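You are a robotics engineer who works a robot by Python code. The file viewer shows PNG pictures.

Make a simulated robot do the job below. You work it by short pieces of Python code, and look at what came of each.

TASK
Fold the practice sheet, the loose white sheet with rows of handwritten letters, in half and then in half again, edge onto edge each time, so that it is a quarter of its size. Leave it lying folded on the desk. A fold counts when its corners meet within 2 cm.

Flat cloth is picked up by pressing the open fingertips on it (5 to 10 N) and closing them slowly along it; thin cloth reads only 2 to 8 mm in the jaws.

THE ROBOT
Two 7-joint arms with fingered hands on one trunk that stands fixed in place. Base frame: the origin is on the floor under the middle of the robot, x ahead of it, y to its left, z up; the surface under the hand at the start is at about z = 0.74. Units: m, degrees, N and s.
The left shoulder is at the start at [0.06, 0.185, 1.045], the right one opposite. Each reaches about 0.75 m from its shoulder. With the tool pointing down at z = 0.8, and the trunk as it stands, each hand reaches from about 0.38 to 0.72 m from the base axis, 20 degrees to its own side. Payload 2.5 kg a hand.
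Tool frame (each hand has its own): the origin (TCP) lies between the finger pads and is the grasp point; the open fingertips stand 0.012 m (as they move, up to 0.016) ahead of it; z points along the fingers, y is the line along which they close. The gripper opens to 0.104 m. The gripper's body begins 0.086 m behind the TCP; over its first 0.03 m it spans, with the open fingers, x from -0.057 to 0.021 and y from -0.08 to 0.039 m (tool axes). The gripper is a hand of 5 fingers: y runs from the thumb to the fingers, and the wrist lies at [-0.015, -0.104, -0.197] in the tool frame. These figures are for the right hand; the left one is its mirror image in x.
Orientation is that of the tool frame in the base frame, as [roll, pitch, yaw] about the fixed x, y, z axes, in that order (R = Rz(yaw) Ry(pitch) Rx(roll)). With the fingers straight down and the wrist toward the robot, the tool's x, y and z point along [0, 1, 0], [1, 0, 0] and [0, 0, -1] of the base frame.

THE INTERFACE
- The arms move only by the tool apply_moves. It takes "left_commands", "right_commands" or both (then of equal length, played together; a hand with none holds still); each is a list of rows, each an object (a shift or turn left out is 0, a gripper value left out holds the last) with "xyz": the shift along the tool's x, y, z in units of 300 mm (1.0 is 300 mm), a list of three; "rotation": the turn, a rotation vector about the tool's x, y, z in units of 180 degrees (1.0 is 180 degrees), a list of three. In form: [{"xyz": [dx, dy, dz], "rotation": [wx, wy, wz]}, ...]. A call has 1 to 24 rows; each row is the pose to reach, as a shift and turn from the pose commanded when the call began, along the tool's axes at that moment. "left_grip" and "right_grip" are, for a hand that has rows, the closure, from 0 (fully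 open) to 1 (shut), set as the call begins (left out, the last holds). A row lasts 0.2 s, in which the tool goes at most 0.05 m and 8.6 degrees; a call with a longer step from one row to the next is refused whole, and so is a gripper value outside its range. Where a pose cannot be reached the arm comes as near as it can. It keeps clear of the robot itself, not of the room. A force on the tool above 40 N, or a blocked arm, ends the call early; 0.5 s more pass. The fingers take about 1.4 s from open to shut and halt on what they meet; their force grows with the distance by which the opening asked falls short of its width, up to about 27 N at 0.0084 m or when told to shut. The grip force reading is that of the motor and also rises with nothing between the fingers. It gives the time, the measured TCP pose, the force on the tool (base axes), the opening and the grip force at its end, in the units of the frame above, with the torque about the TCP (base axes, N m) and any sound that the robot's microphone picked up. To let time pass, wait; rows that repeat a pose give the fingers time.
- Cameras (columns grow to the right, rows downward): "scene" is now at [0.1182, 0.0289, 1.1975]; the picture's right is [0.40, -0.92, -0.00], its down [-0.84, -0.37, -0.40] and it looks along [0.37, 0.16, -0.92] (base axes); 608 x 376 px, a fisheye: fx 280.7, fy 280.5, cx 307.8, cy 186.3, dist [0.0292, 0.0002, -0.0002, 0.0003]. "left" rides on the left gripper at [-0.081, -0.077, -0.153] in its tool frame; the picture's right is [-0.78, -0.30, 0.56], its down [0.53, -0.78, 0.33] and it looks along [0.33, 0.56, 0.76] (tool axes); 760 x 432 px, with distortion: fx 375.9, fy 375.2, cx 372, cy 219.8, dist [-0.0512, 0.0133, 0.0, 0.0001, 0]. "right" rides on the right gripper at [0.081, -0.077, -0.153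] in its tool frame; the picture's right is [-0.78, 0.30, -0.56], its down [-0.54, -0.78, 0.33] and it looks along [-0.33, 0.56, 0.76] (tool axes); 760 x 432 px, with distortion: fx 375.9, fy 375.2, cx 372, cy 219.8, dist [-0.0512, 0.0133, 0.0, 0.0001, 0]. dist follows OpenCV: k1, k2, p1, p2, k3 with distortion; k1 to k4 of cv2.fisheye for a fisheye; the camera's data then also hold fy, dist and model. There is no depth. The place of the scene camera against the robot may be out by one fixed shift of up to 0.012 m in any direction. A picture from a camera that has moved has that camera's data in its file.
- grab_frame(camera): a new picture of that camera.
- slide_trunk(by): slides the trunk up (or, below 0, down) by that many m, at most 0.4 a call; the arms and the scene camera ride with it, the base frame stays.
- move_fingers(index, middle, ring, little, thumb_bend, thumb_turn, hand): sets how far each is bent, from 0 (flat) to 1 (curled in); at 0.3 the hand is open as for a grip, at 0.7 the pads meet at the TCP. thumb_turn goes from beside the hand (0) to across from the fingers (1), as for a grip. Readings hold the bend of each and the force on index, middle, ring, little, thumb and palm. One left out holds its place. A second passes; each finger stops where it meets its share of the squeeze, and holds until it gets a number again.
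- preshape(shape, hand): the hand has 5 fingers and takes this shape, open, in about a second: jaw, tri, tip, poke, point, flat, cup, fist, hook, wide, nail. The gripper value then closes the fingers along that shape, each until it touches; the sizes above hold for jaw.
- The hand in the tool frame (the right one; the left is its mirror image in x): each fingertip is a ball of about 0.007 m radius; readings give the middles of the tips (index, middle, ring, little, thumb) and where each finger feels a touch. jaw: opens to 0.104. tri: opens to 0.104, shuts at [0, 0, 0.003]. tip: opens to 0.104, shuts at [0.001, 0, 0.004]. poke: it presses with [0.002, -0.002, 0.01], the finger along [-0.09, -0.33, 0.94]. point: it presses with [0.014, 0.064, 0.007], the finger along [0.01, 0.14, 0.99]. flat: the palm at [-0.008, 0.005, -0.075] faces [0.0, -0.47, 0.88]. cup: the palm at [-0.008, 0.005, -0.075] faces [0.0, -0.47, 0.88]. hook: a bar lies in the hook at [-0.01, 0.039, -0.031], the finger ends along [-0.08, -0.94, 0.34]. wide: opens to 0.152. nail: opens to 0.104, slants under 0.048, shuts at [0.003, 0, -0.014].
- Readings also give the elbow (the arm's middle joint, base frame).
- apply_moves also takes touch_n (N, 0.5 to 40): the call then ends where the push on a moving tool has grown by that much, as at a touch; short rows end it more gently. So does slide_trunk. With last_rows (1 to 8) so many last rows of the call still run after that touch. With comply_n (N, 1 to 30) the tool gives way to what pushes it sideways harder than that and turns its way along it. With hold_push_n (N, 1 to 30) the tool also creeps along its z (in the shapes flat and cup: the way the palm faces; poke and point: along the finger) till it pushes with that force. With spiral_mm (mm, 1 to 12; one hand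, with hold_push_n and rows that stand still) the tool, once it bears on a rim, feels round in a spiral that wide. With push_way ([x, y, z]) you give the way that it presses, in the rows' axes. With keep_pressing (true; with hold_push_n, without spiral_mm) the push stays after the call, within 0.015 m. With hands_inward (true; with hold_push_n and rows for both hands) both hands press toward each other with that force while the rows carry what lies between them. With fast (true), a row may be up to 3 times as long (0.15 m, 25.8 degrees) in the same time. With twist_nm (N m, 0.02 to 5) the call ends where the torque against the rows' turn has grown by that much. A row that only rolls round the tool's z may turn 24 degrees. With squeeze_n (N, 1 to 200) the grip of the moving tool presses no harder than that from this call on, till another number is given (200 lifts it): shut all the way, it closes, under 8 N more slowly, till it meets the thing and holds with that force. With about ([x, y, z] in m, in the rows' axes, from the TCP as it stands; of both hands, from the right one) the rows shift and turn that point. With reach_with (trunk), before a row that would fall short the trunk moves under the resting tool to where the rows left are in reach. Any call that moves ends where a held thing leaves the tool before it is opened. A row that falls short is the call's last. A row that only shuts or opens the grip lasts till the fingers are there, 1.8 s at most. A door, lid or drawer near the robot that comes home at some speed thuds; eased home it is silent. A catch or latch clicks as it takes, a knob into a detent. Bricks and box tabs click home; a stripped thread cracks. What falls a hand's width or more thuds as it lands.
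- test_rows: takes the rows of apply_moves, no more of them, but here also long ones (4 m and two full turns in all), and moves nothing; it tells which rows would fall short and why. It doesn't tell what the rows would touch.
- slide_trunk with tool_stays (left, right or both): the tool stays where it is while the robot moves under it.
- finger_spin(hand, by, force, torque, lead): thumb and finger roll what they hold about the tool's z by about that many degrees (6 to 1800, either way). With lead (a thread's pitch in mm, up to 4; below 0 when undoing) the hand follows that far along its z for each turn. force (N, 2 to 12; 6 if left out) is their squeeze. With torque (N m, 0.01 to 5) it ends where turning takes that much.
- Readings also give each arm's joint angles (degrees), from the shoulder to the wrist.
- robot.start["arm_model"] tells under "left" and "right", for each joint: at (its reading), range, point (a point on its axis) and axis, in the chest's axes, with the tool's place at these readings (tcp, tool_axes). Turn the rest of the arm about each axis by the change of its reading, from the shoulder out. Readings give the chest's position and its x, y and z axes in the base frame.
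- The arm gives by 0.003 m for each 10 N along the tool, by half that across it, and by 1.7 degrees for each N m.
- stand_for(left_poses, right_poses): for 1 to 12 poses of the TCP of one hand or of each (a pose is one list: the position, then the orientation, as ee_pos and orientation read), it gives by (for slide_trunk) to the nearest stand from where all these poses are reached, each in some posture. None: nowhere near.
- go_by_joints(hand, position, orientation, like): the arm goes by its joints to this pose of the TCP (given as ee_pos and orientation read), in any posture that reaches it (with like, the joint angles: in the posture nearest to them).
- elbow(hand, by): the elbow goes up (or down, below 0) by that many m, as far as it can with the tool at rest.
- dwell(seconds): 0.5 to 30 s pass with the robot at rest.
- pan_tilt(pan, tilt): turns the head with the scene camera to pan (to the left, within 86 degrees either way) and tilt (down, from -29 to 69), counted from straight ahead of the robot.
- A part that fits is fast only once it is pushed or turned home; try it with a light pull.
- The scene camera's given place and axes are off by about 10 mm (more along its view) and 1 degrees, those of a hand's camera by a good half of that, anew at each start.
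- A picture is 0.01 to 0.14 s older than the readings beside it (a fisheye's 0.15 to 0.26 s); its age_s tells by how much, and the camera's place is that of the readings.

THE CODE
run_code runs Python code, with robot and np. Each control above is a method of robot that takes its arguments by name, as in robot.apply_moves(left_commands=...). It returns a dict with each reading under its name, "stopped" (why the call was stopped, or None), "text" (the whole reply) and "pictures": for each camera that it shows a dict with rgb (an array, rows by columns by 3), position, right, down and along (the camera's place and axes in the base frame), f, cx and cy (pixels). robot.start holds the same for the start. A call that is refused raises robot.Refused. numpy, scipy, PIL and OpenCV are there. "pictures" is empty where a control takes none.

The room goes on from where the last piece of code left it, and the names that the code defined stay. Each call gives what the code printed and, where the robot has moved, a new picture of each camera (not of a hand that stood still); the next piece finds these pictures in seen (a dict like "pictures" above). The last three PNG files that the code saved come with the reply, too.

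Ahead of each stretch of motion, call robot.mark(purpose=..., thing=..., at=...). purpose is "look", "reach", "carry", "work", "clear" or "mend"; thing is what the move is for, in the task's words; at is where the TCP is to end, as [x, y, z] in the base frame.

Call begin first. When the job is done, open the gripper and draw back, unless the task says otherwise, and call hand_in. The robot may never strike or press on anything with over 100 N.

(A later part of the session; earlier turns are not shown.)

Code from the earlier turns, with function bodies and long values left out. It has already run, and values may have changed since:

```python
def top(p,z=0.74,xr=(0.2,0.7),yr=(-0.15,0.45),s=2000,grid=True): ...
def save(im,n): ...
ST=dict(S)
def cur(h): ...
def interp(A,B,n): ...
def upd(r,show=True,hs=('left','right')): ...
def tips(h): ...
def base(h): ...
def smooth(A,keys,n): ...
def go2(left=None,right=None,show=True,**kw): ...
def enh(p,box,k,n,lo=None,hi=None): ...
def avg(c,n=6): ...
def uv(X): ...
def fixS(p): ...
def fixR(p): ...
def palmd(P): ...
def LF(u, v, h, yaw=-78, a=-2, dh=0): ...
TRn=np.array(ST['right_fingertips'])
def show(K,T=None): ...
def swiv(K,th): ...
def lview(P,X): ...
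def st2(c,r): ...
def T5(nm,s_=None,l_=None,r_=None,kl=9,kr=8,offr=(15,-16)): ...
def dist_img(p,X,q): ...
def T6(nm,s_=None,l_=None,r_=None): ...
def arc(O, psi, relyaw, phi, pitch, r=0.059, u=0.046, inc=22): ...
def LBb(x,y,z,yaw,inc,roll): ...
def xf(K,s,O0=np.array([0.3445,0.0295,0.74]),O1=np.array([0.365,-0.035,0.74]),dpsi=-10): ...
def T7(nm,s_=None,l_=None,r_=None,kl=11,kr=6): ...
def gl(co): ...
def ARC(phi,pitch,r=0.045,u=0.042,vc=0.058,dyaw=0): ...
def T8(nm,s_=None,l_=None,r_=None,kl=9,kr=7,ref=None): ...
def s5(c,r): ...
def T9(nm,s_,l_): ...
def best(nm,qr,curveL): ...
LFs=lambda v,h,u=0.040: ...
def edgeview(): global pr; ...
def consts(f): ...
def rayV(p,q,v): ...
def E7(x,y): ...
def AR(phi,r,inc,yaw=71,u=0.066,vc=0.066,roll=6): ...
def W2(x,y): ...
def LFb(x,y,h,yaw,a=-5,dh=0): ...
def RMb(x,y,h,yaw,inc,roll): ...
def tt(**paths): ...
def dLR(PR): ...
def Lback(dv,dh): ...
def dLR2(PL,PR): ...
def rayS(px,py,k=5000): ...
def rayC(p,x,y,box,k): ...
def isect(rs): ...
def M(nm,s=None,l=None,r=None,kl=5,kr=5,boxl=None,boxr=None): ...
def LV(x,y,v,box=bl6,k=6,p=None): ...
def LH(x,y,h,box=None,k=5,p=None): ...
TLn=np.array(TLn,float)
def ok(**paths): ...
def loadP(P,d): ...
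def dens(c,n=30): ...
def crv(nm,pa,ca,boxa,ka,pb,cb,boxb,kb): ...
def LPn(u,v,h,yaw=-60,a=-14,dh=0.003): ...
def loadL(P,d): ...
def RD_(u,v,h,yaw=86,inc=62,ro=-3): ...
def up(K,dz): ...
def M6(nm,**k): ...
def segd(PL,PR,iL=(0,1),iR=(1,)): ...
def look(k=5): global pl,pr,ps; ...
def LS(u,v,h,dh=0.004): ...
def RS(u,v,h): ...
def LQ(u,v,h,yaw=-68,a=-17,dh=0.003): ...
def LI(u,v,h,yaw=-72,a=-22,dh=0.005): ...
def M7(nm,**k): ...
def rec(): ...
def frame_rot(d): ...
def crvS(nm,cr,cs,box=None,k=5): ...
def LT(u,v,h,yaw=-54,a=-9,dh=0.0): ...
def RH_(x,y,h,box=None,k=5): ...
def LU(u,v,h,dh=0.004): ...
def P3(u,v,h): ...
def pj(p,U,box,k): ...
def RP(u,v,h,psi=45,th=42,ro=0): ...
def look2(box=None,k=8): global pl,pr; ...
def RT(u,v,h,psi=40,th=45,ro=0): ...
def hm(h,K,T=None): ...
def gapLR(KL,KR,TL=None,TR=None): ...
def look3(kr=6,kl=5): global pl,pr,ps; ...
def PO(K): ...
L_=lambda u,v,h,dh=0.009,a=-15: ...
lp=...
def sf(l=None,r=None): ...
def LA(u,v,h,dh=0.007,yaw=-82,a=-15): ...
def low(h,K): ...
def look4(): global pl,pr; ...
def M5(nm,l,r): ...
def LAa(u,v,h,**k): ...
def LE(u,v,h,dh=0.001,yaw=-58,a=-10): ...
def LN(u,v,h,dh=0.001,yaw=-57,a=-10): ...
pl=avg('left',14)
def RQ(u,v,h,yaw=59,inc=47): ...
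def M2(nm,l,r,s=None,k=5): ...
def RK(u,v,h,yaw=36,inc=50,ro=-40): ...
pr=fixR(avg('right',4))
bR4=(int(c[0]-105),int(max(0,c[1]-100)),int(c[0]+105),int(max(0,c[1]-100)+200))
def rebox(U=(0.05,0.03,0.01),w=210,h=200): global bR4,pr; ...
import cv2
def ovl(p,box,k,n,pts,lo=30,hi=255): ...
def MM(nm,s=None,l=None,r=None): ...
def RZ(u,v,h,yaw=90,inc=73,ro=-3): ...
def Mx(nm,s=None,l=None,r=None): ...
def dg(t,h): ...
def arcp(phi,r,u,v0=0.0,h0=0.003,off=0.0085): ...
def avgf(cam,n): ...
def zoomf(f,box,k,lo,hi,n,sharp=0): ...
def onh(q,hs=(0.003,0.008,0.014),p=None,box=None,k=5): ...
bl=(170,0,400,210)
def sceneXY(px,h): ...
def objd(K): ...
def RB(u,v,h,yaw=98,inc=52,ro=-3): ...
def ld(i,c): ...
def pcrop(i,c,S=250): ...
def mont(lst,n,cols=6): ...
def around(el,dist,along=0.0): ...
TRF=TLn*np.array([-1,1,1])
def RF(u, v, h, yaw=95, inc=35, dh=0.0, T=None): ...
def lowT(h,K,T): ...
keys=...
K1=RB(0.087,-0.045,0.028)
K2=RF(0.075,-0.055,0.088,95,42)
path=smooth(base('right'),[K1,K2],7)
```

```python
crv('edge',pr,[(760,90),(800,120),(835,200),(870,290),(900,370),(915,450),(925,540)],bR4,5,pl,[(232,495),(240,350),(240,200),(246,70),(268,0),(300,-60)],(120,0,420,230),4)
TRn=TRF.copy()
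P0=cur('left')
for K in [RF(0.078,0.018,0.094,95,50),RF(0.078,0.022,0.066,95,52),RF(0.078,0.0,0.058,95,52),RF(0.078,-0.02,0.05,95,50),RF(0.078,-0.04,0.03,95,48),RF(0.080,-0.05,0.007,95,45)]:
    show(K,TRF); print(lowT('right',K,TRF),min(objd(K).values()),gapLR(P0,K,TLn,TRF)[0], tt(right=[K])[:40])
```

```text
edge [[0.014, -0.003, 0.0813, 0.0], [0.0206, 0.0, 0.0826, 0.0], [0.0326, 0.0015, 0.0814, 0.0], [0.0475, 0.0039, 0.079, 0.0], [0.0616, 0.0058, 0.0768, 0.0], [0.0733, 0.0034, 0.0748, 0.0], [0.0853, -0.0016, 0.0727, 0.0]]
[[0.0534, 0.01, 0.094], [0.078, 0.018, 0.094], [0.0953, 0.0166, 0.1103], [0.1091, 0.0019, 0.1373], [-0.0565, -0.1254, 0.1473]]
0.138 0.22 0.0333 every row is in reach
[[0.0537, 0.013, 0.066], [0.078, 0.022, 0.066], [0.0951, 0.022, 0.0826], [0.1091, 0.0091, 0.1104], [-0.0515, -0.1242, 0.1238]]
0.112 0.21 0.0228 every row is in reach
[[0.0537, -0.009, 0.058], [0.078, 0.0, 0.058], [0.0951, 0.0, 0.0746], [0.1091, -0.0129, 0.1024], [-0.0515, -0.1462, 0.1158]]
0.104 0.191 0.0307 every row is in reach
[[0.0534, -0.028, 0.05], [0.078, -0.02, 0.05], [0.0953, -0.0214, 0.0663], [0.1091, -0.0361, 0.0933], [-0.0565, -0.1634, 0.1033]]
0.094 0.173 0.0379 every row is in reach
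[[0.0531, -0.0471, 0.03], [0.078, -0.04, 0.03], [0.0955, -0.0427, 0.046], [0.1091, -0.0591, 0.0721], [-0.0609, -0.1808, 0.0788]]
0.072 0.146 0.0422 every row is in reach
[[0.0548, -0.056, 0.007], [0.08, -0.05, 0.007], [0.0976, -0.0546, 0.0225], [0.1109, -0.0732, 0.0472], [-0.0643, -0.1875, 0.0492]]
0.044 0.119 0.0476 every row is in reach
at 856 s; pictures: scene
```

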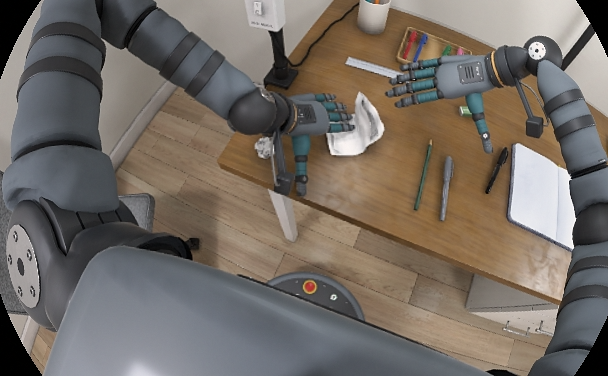

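```python
PLp=loadL(LF(0.059,0.0168,0.0055,-49,-8,0.0003),0.002)
show(PLp,TLn); print(palmd(PLp))
keys=[RF(0.076,-0.005,0.099,90,52),RF(0.076,0.022,0.088,88,56),RF(0.076,0.020,0.068,88,57),RF(0.076,0.0,0.060,88,57),RF(0.077,-0.022,0.052,89,55)]
path=smooth(base('right'),keys,16)
print(min(gapLR(PLp,K,TLn,TRF)[0] for K in path))
lp=interp(base('left'),PLp,4)+[PLp]*12
for K in path: print(np.round(uv(np.array([K[0]+K[1]@t for t in TRF[:2]]))*1000).astype(int).tolist(),end=' ')
ok(left=lp,right=path)
robot.mark(purpose='work',thing='practice sheet: open the second fold flat',at=list(path[-1][0]))
go2(left=lp,right=path)
print(ST['right_bend'],ST['right_fingertips'])
rebox((0.05,-0.02,0.02),w=230,h=210)
look3(kr=5)
```

```text
[[0.0593, 0.0178, 0.0038], [0.0852, 0.017, 0.0041], [0.1013, 0.0259, 0.0192], [0.1104, 0.0484, 0.0426], [-0.084, 0.1254, 0.0378]]
[0.062 0.05 ]
Traceback (most recent call last):
  File "code666", line 3, in <module>
    keys=[RF(0.076,-0.005,0.099,90,52),RF(0.076,0.022,0.088,88,56),RF(0.076,0.020,0.068,88,57),RF(0.076,0.0,0.060,88,57),RF(0.077,-0.022,0.052,89,55)]
                                       ~~^^^^^^^^^^^^^^^^^^^^^^^^^
  File "code659", line 7, in RF
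    ro=brentq(f,-45,45); R=Rfing(yaw,inc,ro); return (np.r_[sh(u,v),0.74+h]-R@T[1],R)
ValueError: f(a) and f(b) must have different signs
at 856 s; pictures: none, as the robot has not moved
```

```python
keys=[RF(0.076,-0.005,0.099,90,48),RF(0.076,0.022,0.088,87,52,0.001),RF(0.076,0.020,0.067,87,53,0.002),RF(0.076,0.0,0.059,87,53,0.002),RF(0.077,-0.022,0.051,88,52,0.002)]
path=smooth(base('right'),keys,16)
print(min(gapLR(PLp,K,TLn,TRF)[0] for K in path))
lp=interp(base('left'),PLp,4)+[PLp]*12
for K in path: print(np.round(uv(np.array([K[0]+K[1]@t for t in TRF[:2]]))*1000).astype(int).tolist(),end=' ')
ok(left=lp,right=path)
robot.mark(purpose='work',thing='practice sheet: open the second fold flat',at=list(path[-1][0]))
go2(left=lp,right=path)
print(ST['right_bend'],ST['right_fingertips'])
rebox((0.05,-0.02,0.02),w=230,h=210)
look3(kr=5)
```

```text
0.0258
[[50, -55, 90], [75, -50, 90]] [[50, -49, 92], [76, -44, 92]] [[50, -42, 94], [76, -37, 94]] [[51, -34, 96], [76, -29, 97]] [[51, -24, 98], [76, -19, 98]] [[51, -13, 99], [76, -8, 99]] [[51, 0, 98], [76, 5, 98]] [[50, 12, 95], [76, 16, 94]] [[50, 20, 86], [76, 23, 85]] [[50, 20, 75], [76, 23, 73]] [[50, 15, 66], [76, 17, 64]] [[50, 5, 63], [76, 7, 61]] [[50, -5, 60], [76, -2, 58]] [[51, -13, 58], [76, -10, 56]] [[51, -19, 55], [77, -17, 53]] [[51, -25, 53], [77, -22, 51]] stopped: None t 860.1 chest [0.0039, 0.0004, 1.0538]
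left [0.4007, 0.1726, 0.7369] [-173.1, -23.1, 41.2] F [0.9, -0.4, 2.4] w 0.1685 g 0.1 ff [0.1, 0.0, 0.0, 0.0, 0.0, 0.1] q [-66.8, 136.8, 29.4, 129.4, 19.6, -44.7, 68.0]
right [0.5211, -0.0416, 0.8017] [-161.6, 20.5, -153.9] F [-0.8, 0.8, 0.0] w 0.1665 g 0.0 ff [0.1, 0.0, 0.0, 0.1, 0.0, 0.0] q [71.7, 25.7, -69.4, 80.7, -99.4, 73.1, 110.4]
[0.0, 0.0, 0.01, 0.0, 0.0, 0.04] [[0.011, 0.0959, -0.0244], [-0.0115, 0.1062, -0.0194], [-0.033, 0.0966, -0.0233], [-0.0533, 0.0759, -0.0376], [0.1068, -0.0446, -0.0885]]
(275, 19, 505, 229)
R [[0.0771, -0.0211, 0.0516]] L [[0.0587, 0.0148, 0.008], [0.0855, 0.0143, 0.0071]]
at 860 s; pictures: scene, right, r.png, s.png, l.png
```

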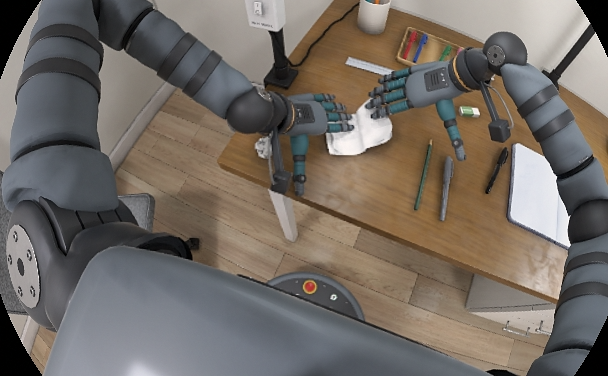

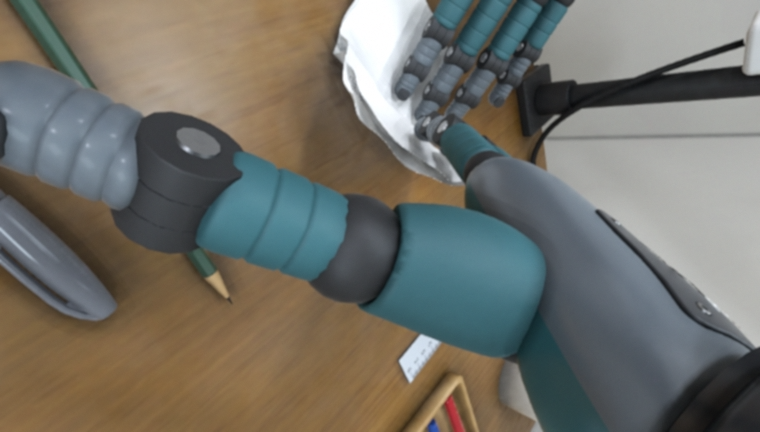

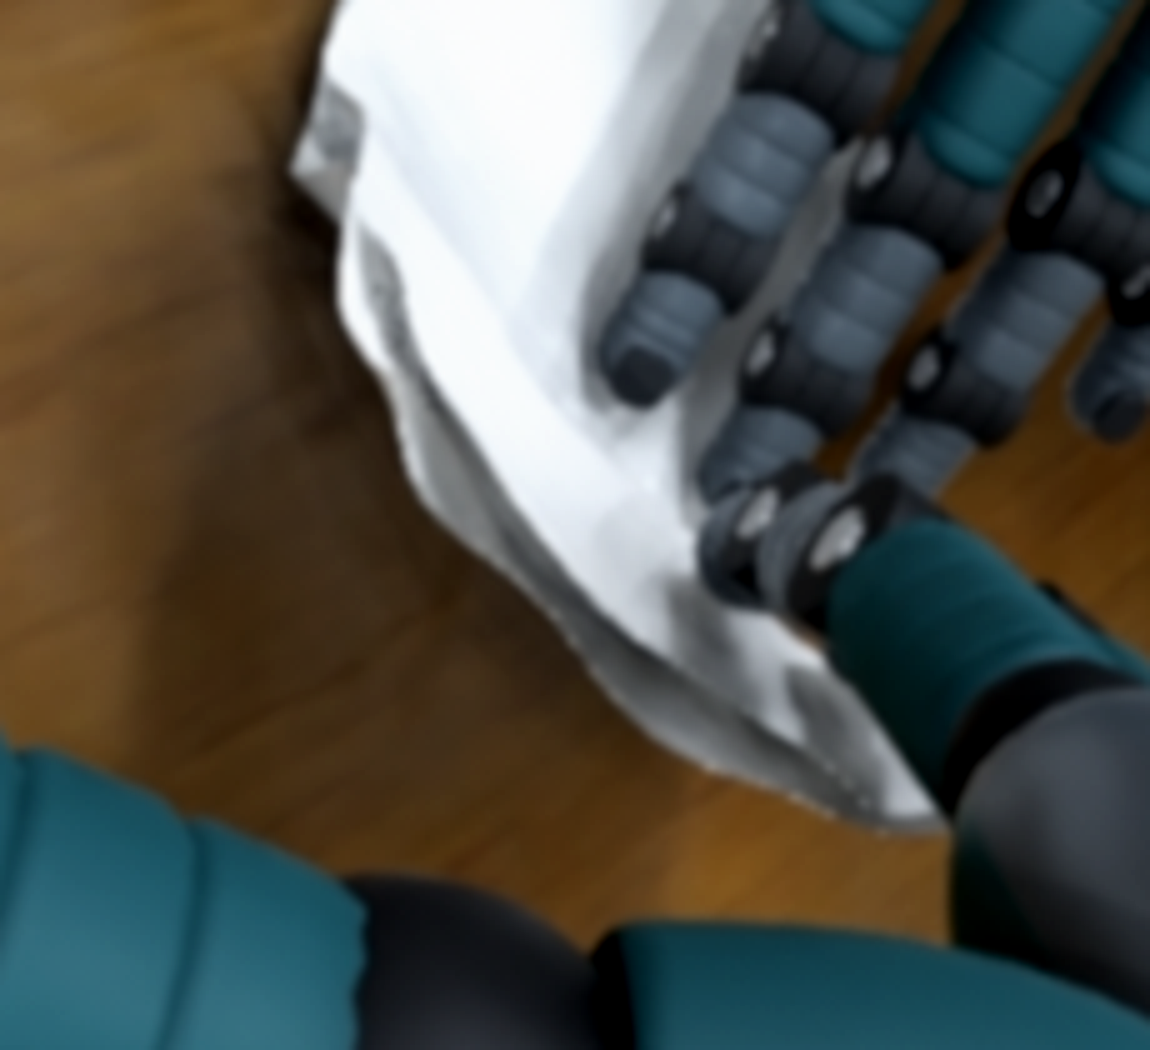

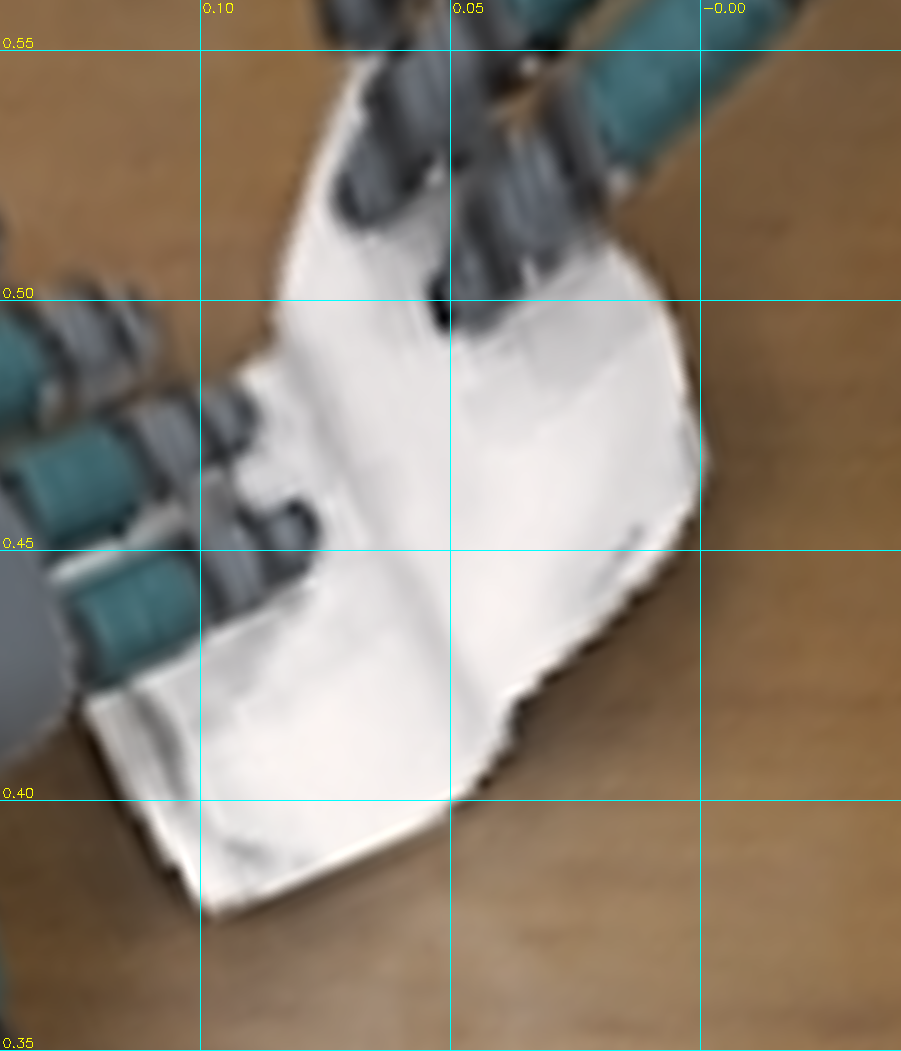

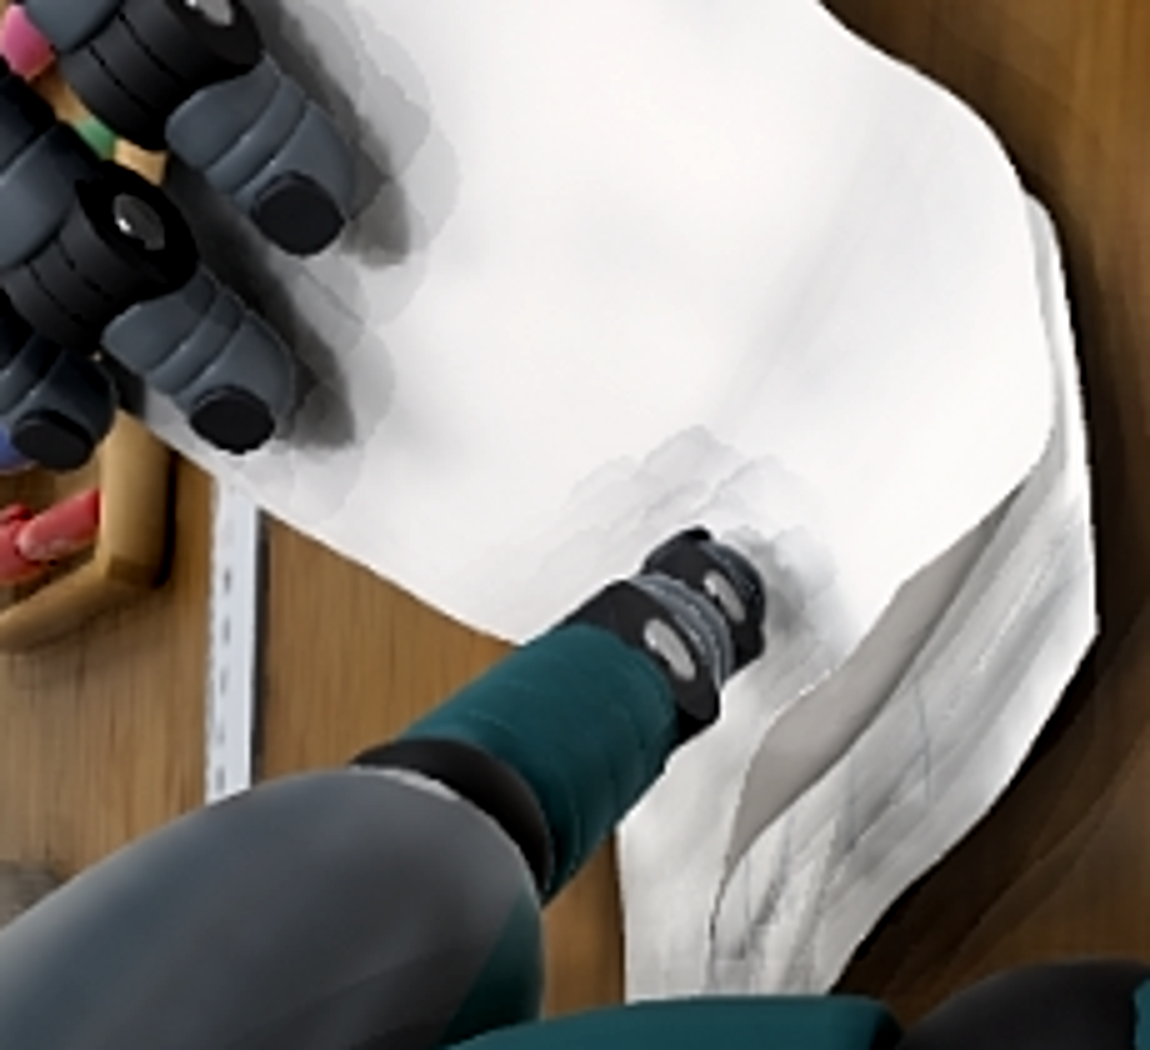

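```python
TRF=np.array(ST['right_fingertips']);TRn=TRF.copy()
keys=[RF(0.078,-0.038,0.039,90,49,0.001),RF(0.080,-0.050,0.022,92,46),RF(0.081,-0.055,0.010,93,44)]
path=smooth(base('right'),keys,9)+[RF(0.081,-0.0555,0.0075,93,44),RF(0.081,-0.056,0.0058,93,44),RF(0.081,-0.056,0.0052,93,44)]
print(min(lowT('right',K,TRF) for K in path),objd(path[-1]))
ok(right=path)
go2(right=path)
rebox((0.05,-0.02,0.0),w=230,h=210)
look3(kr=5)
```

```text
0.044 {'eraser': 0.111, 'ball2': 0.228, 'tray1': 0.138, 'tray2': 0.121, 'tray3': 0.137}
stopped: None t 862.6 chest [0.0033, 0.0002, 1.0541]
right [0.5343, -0.0725, 0.7379] [-172.8, 16.0, -161.2] F [0.0, -1.2, 2.7] w 0.1666 g 0.0 ff [0.0, 0.0, 0.1, 0.0, 0.0, 0.0] q [64.3, 25.0, -65.2, 62.7, -89.6, 69.7, 94.6]
(308, 0, 538, 210)
R [[0.0798, -0.0549, 0.0065]] L [[0.0586, 0.0147, 0.0081], [0.0855, 0.0142, 0.0072]]
at 863 s; pictures: scene, right, r.png, s.png, l.png
```

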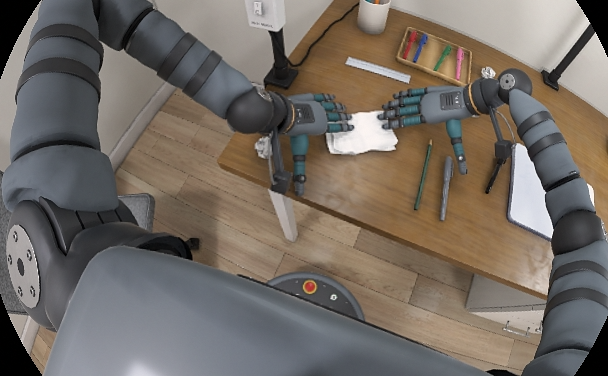

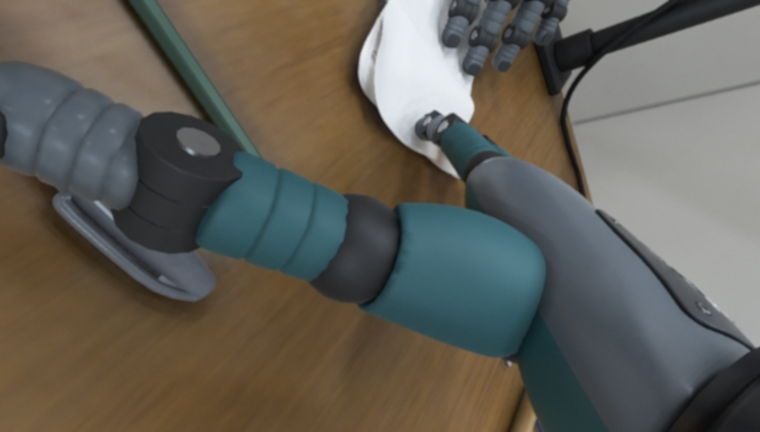

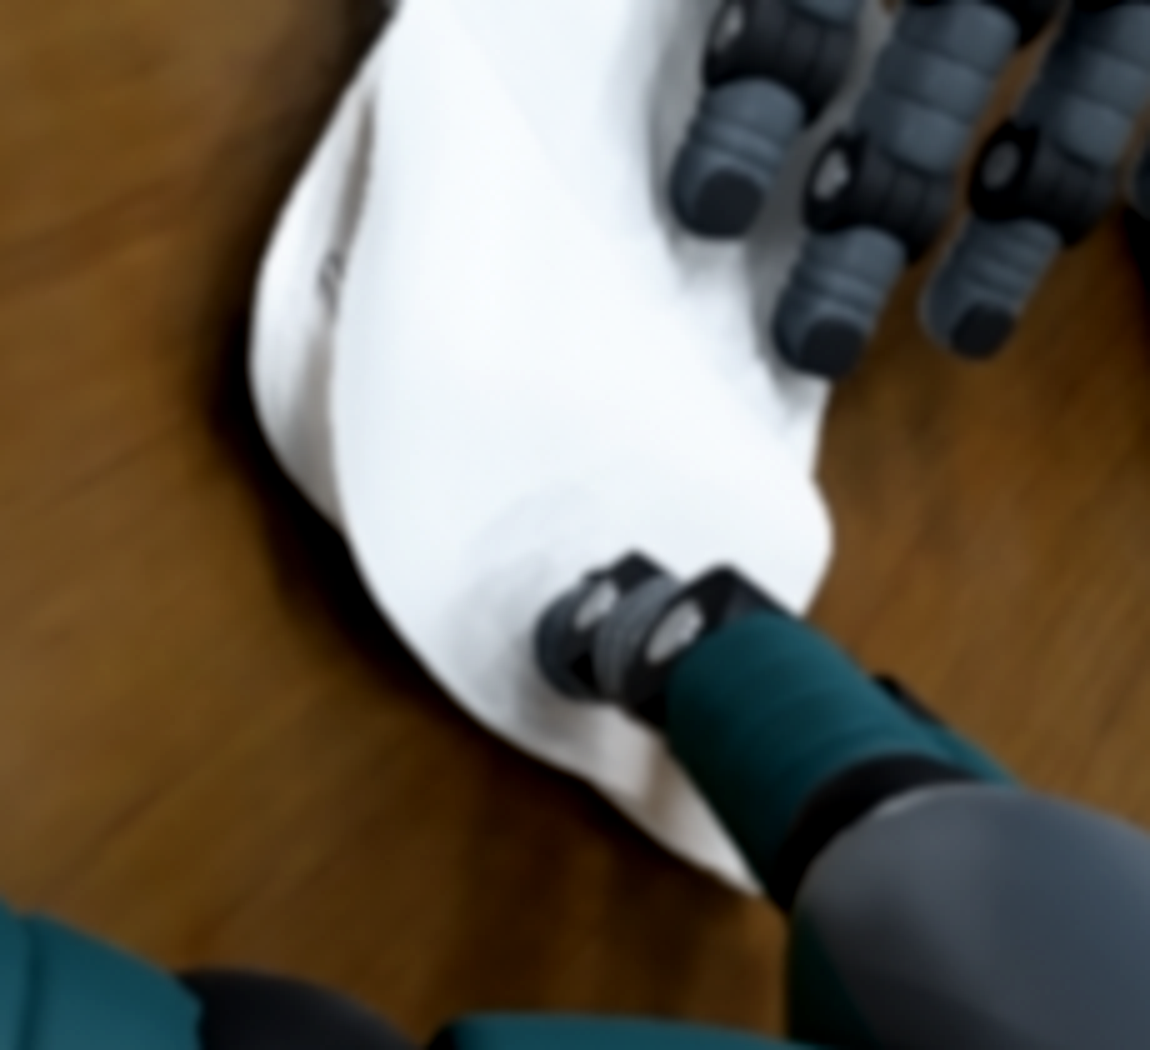

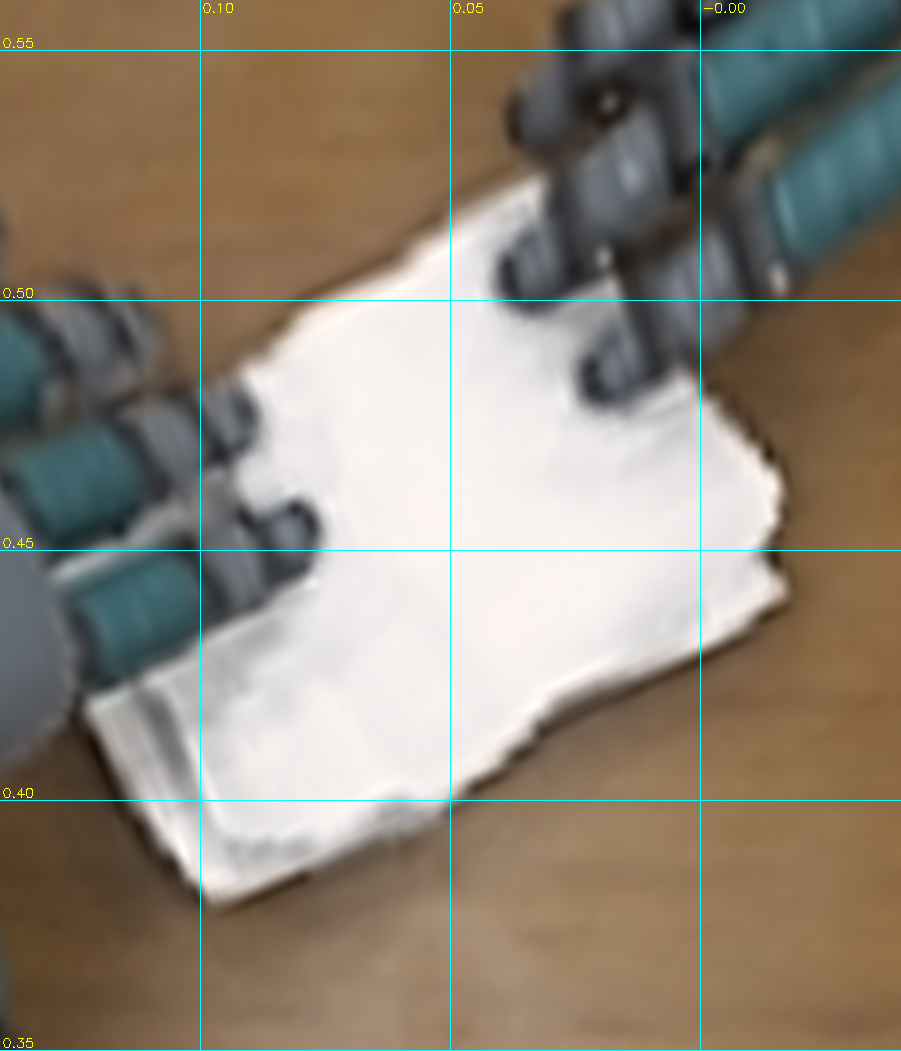

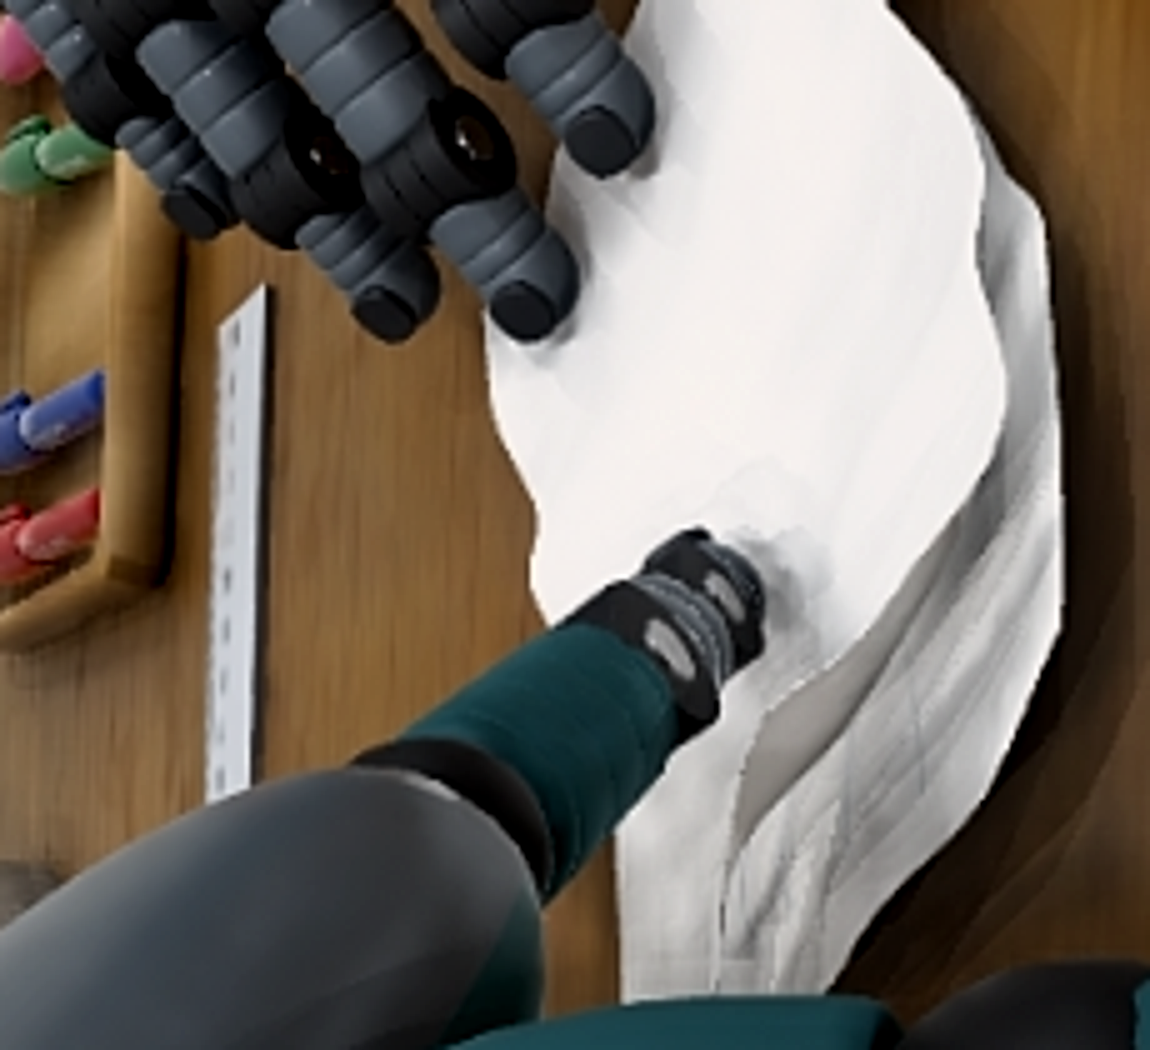

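```python
ps=fixS(avg('scene',24)); pr=fixR(avg('right',16))
im=top(ps,0.752,(0.42,0.50),(-0.035,0.045),12000); save(im,'s2.png')
enh(pr,(345,0,455,165),8,'r2.png',170,256)
```

```text
at 863 s; pictures: s2.png, r2.png
```

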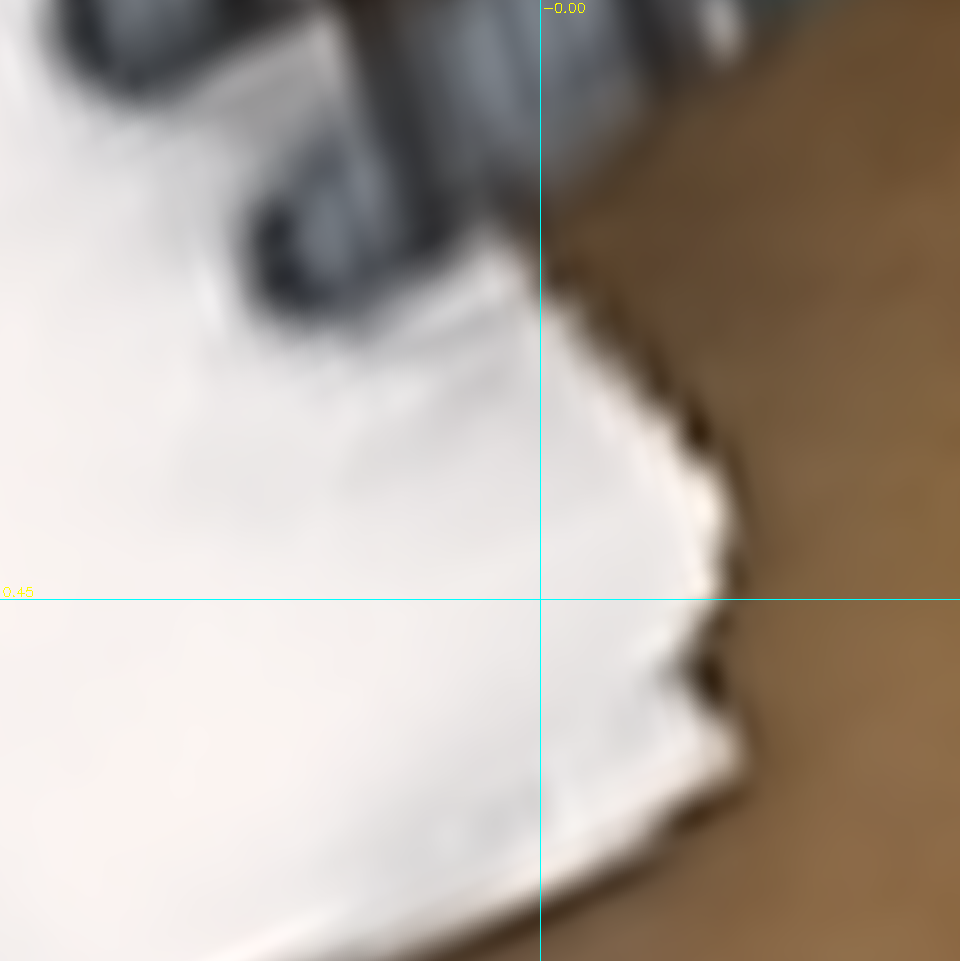

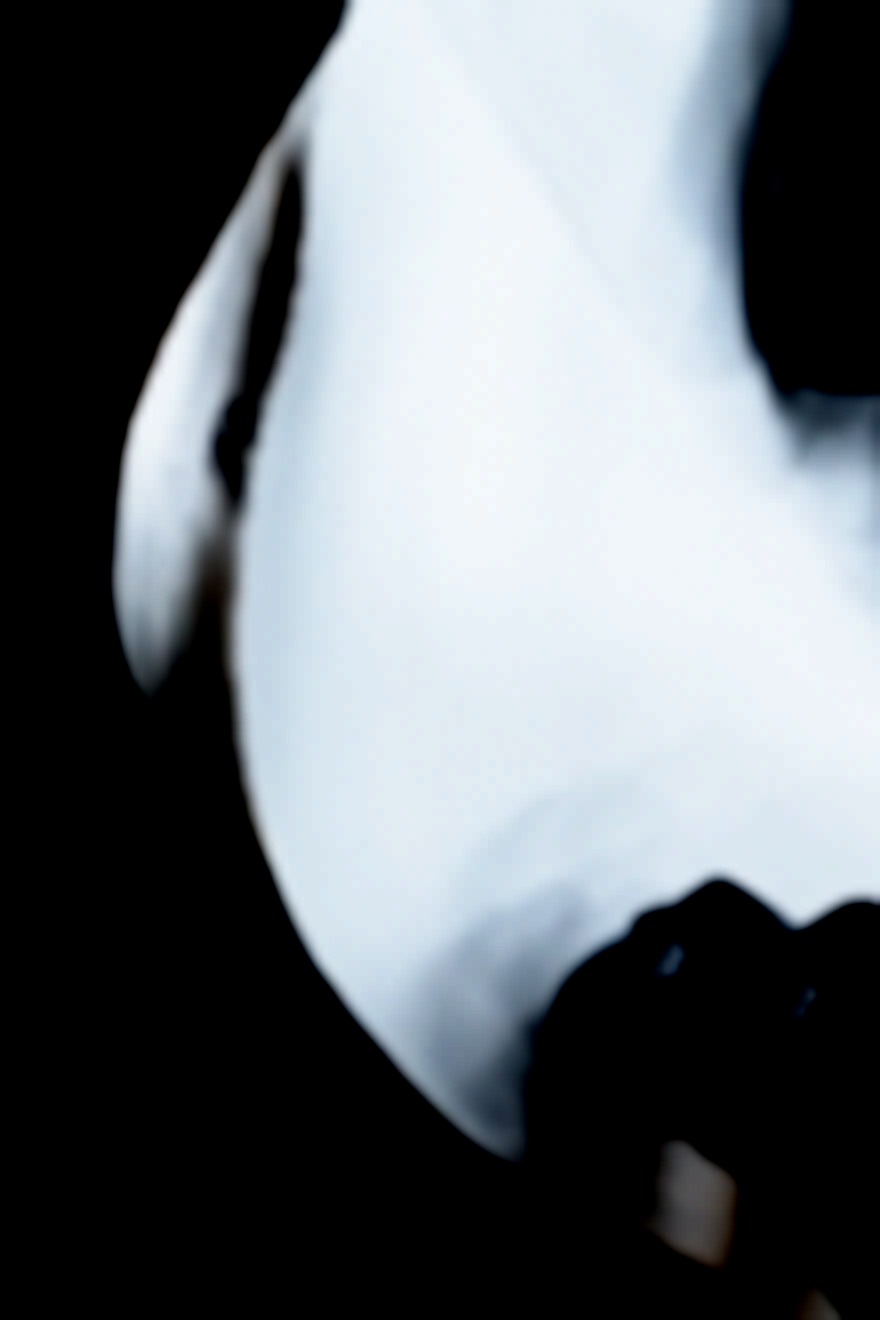

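```python
def rayS2(c,r,z=0.752,xr=(0.42,0.50),yr=(-0.035,0.045),s=12000):
    X=np.array([xr[1]-r/s,yr[1]-c/s,z]); o=np.array(ps['position'],float); d=X-o; return o,d/np.linalg.norm(d)
curveR=[(372,100),(368,190),(345,280),(333,380),(335,480),(348,545),(375,595),(430,665),(500,730),(580,778),(660,840),(755,895)]
RBs=[rayC(pr,*q,bR4,5) for q in dens(curveR)]
for q in [(540,290),(620,380),(690,450),(722,500),(722,560),(712,610),(680,665)]:
    ra=rayS2(*q); res=[isect([ra,rb]) for rb in RBs]; e=np.array([x[1][0] for x in res])
    loc=[i for i in range(1,len(e)-1) if e[i]<e[i-1] and e[i]<=e[i+1] and e[i]<0.002]
    print(q,[(np.ravel(uv(res[i][0])*1000).round().astype(int).tolist(),round(float(e[i]*1000),1),np.round(dens(curveR)[i]).tolist()) for i in loc])
curveL=[(400,0),(350,85),(290,185),(262,260),(249,340),(255,410),(290,480),(340,530)]
RBs=[rayC(pr,*q,bR4,5) for q in dens(curveL)]
for q in [(700,695),(745,765),(650,845),(540,900),(400,955)]:
    ra=rayS2(*q); res=[isect([ra,rb]) for rb in RBs]; e=np.array([x[1][0] for x in res])
    loc=[i for i in range(1,len(e)-1) if e[i]<e[i-1] and e[i]<=e[i+1] and e[i]<0.002]
    print(q,[(np.ravel(uv(res[i][0])*1000).round().astype(int).tolist(),round(float(e[i]*1000),1),np.round(dens(curveL)[i]).tolist()) for i in loc])
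print(uv(np.array(pr['position'])),uv(np.array(ps['position'])),uv(np.array(pl['position'])))
```

```text
(540, 290) [([42, -73, 3], 0.0, [463.0, 695.0])]
(620, 380) [([31, -74, 5], 0.0, [411.0, 641.0])]
(690, 450) [([21, -75, 7], 0.0, [370.0, 586.0])]
(722, 500) [([15, -74, 9], 0.0, [347.0, 539.0])]
(722, 560) [([9, -71, 12], 0.0, [335.0, 468.0])]
(712, 610) [([4, -67, 14], 0.0, [333.0, 396.0])]
(680, 665) [([0, -61, 18], 0.0, [342.0, 302.0])]
(700, 695) [([4, -67, 5], 0.0, [263.0, 425.0])]
(745, 765) [([-13, -60, 22], 0.0, [292.0, 182.0]), ([-11, -61, 19], 0.0, [280.0, 212.0])]
(650, 845) [([-10, -53, 15], 1.0, [289.0, 186.0])]
(540, 900) [([-6, -45, 9], 0.9, [289.0, 186.0])]
(400, 955) [([0, -35, 1], 0.4, [289.0, 186.0])]
[[-0.0803 -0.1932  0.1304]] [[-0.2615  0.1316  0.466 ]] [[-0.0918  0.1471  0.1128]]
at 863 s; pictures: none, as the robot has not moved
```

```python
f,p=avgf('right',40)
g=f.mean(2)
box=(355,20,435,150)
im=cv2.resize(g[box[1]:box[3],box[0]:box[2]],None,fx=9,fy=9,interpolation=cv2.INTER_CUBIC)
lo,hi=228,254
print(np.round(g[60:130:6,372:412:3]).astype(int))
a=np.clip((im-lo)/(hi-lo)*255,0,255).astype(np.uint8)
lap=im-cv2.GaussianBlur(np.clip(im,230,255),(0,0),25)
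b=np.clip(128+lap*60,0,255).astype(np.uint8)
save(np.dstack([np.c_[a,b]]*3),'r2.png')
```

```text
[[192 184 237 238 242 246 248 250 250 251 251 251 251 251]
 [194 225 238 240 243 245 248 249 249 250 251 251 251 250]
 [174 228 238 240 243 246 247 248 248 249 250 250 250 250]
 [169 234 238 240 243 245 246 247 247 248 248 248 248 248]
 [163 231 238 241 243 245 246 247 246 247 247 247 248 247]
 [152 220 239 241 244 245 245 247 247 247 247 247 246 246]
 [145 196 240 242 244 245 246 247 247 246 246 246 246 246]
 [ 88 148 239 242 244 245 246 246 247 246 246 246 243 241]
 [ 31  30 173 243 244 245 245 246 246 246 243 241 241 243]
 [ 38  35  38 204 243 244 245 244 244 243 240 234 232 231]
 [ 47  37  34  38 196 242 241 241 239 231 224 223 219 214]
 [ 61  52  39  37  38 117 233 234 228 220 218 219 208 193]]
at 863 s; pictures: r2.png
```

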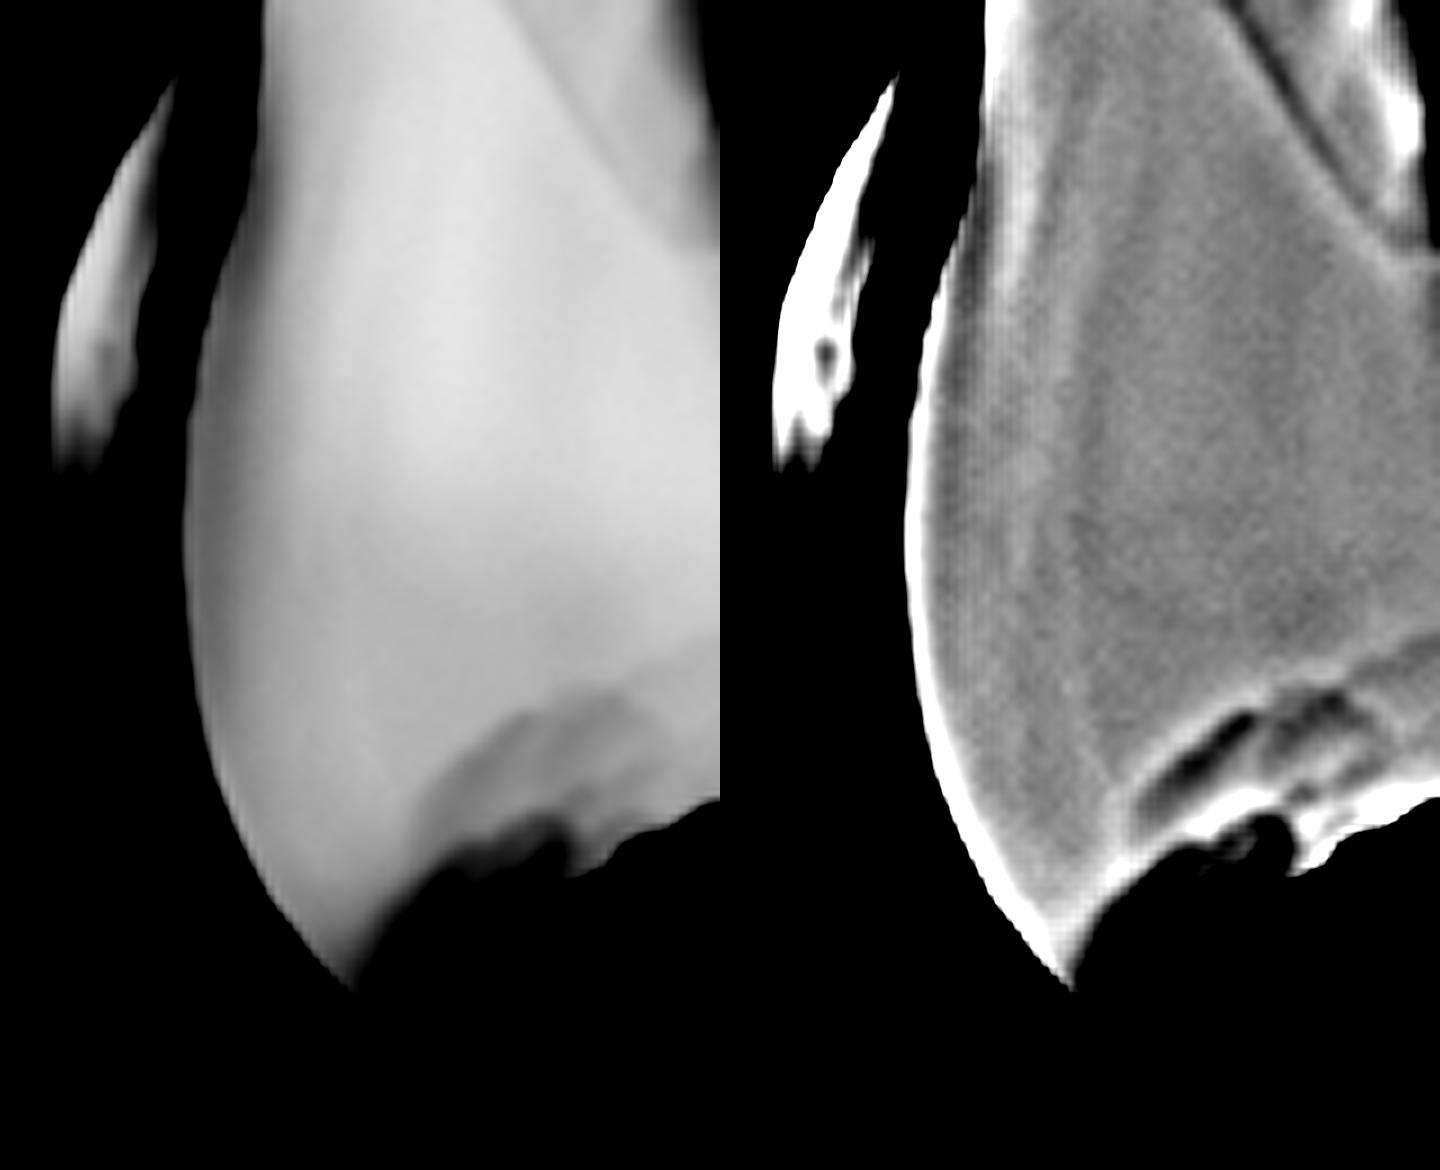

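```python
p0=robot.start['pictures']['scene']
print(p0.keys())
im=p0['rgb']; save(cv2.resize(im,None,fx=2,fy=2,interpolation=cv2.INTER_CUBIC),'s2.png')
import os
print(sorted([f for f in os.listdir('.') if f.endswith('.png') or f.endswith('.npy')]))
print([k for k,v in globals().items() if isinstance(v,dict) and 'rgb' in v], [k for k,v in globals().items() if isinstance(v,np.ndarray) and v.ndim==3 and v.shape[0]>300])
```

```text
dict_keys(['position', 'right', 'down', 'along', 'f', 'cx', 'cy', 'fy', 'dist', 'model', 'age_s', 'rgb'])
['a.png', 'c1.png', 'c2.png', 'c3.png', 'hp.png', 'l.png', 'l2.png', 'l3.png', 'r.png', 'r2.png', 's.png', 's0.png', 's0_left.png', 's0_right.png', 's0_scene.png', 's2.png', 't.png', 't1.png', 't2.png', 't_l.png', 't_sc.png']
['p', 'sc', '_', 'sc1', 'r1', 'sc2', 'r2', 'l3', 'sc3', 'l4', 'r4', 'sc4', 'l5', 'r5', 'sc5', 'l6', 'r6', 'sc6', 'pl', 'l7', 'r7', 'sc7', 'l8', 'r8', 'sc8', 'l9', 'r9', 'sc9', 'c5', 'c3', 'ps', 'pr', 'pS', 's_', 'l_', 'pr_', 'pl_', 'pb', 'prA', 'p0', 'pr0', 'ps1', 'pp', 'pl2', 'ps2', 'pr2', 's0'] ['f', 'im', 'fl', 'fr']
at 863 s; pictures: s2.png
```

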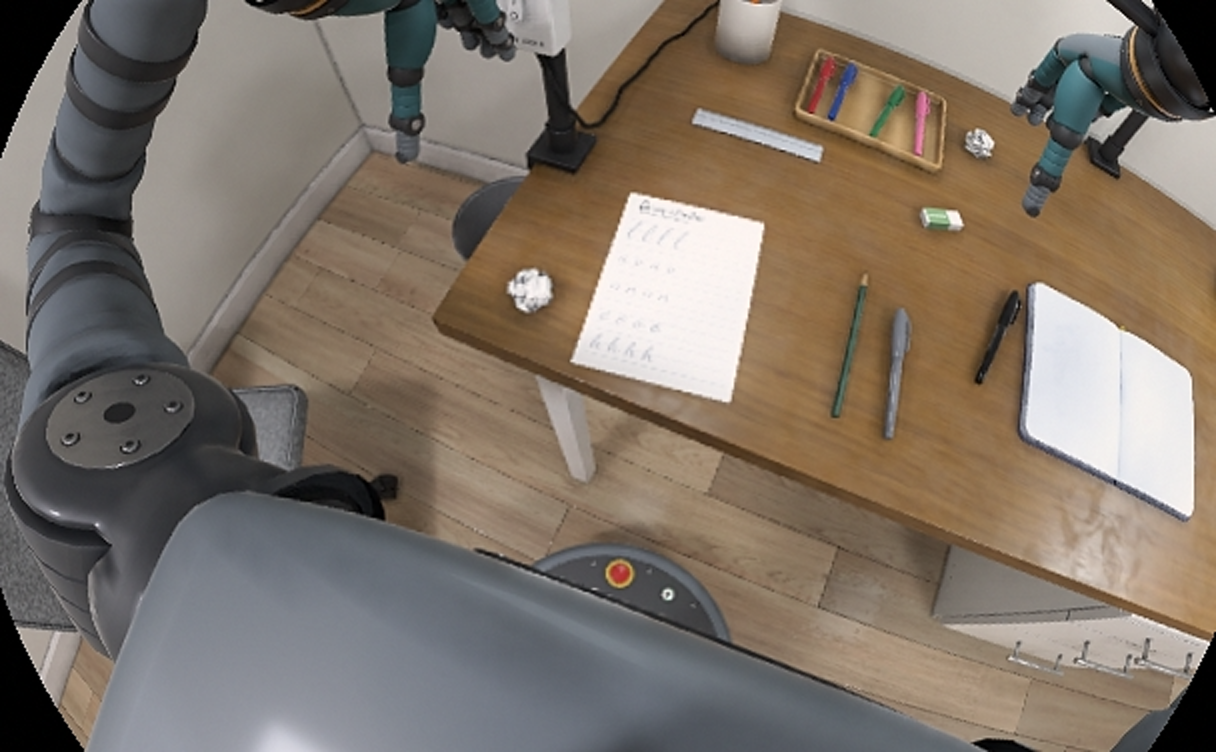

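```python
look3(kr=5)
def ons(q,hs=(0.001,0.005,0.010)):
    o,d=rayS(*q); return [(np.ravel(uv(o+d*(0.74+h-o[2])/d[2]))*1000).round().astype(int).tolist() for h in hs]
for q in [(540,176),(480,200),(440,222),(400,255),(350,285),(300,313),(275,345),(243,372)]: print(q,ons(q))
crv('far',pr,[(830,380),(820,440),(815,485),(832,530),(825,580),(805,615)],bR4,5,pl,[(487,310),(490,400),(510,450),(535,500),(537,535),(530,570),(548,625)],bl,5)
print(uv(tips('right')).round(4),uv(tips('left')).round(4))
```

```text
R [[0.0798, -0.0549, 0.0065]] L [[0.0586, 0.0147, 0.0081], [0.0855, 0.0142, 0.0072]]
(540, 176) [[97, -66, 1], [94, -65, 5], [90, -62, 10]]
(480, 200) [[99, -53, 1], [96, -52, 5], [92, -50, 10]]
(440, 222) [[99, -44, 1], [96, -43, 5], [92, -41, 10]]
(400, 255) [[97, -34, 1], [94, -32, 5], [90, -31, 10]]
(350, 285) [[97, -22, 1], [94, -21, 5], [90, -19, 10]]
(300, 313) [[97, -11, 1], [94, -9, 5], [90, -8, 10]]
(275, 345) [[94, -3, 1], [91, -2, 5], [87, 0, 10]]
(243, 372) [[92, 5, 1], [89, 6, 5], [85, 8, 10]]
far [[0.0684, -0.0129, 0.0244, 0.0], [0.067, -0.0243, 0.0255, 0.0], [0.0832, -0.0136, 0.0144, 0.0], [0.0913, -0.0141, 0.0123, 0.0003], [0.0959, -0.0182, 0.0096, 0.0002], [0.0811, -0.0379, 0.018, 0.0]]
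[[ 0.0556 -0.0612  0.0066]
 [ 0.0798 -0.0549  0.0065]
 [ 0.0976 -0.0685  0.0176]
 [ 0.1088 -0.0897  0.0393]
 [-0.0811 -0.1693  0.0582]] [[ 0.0586  0.0147  0.0081]
 [ 0.0855  0.0142  0.0072]
 [ 0.1007  0.0256  0.0212]
 [ 0.1106  0.0484  0.0441]
 [-0.0822  0.1277  0.0371]]
at 863 s; pictures: r.png, s.png, l.png
```

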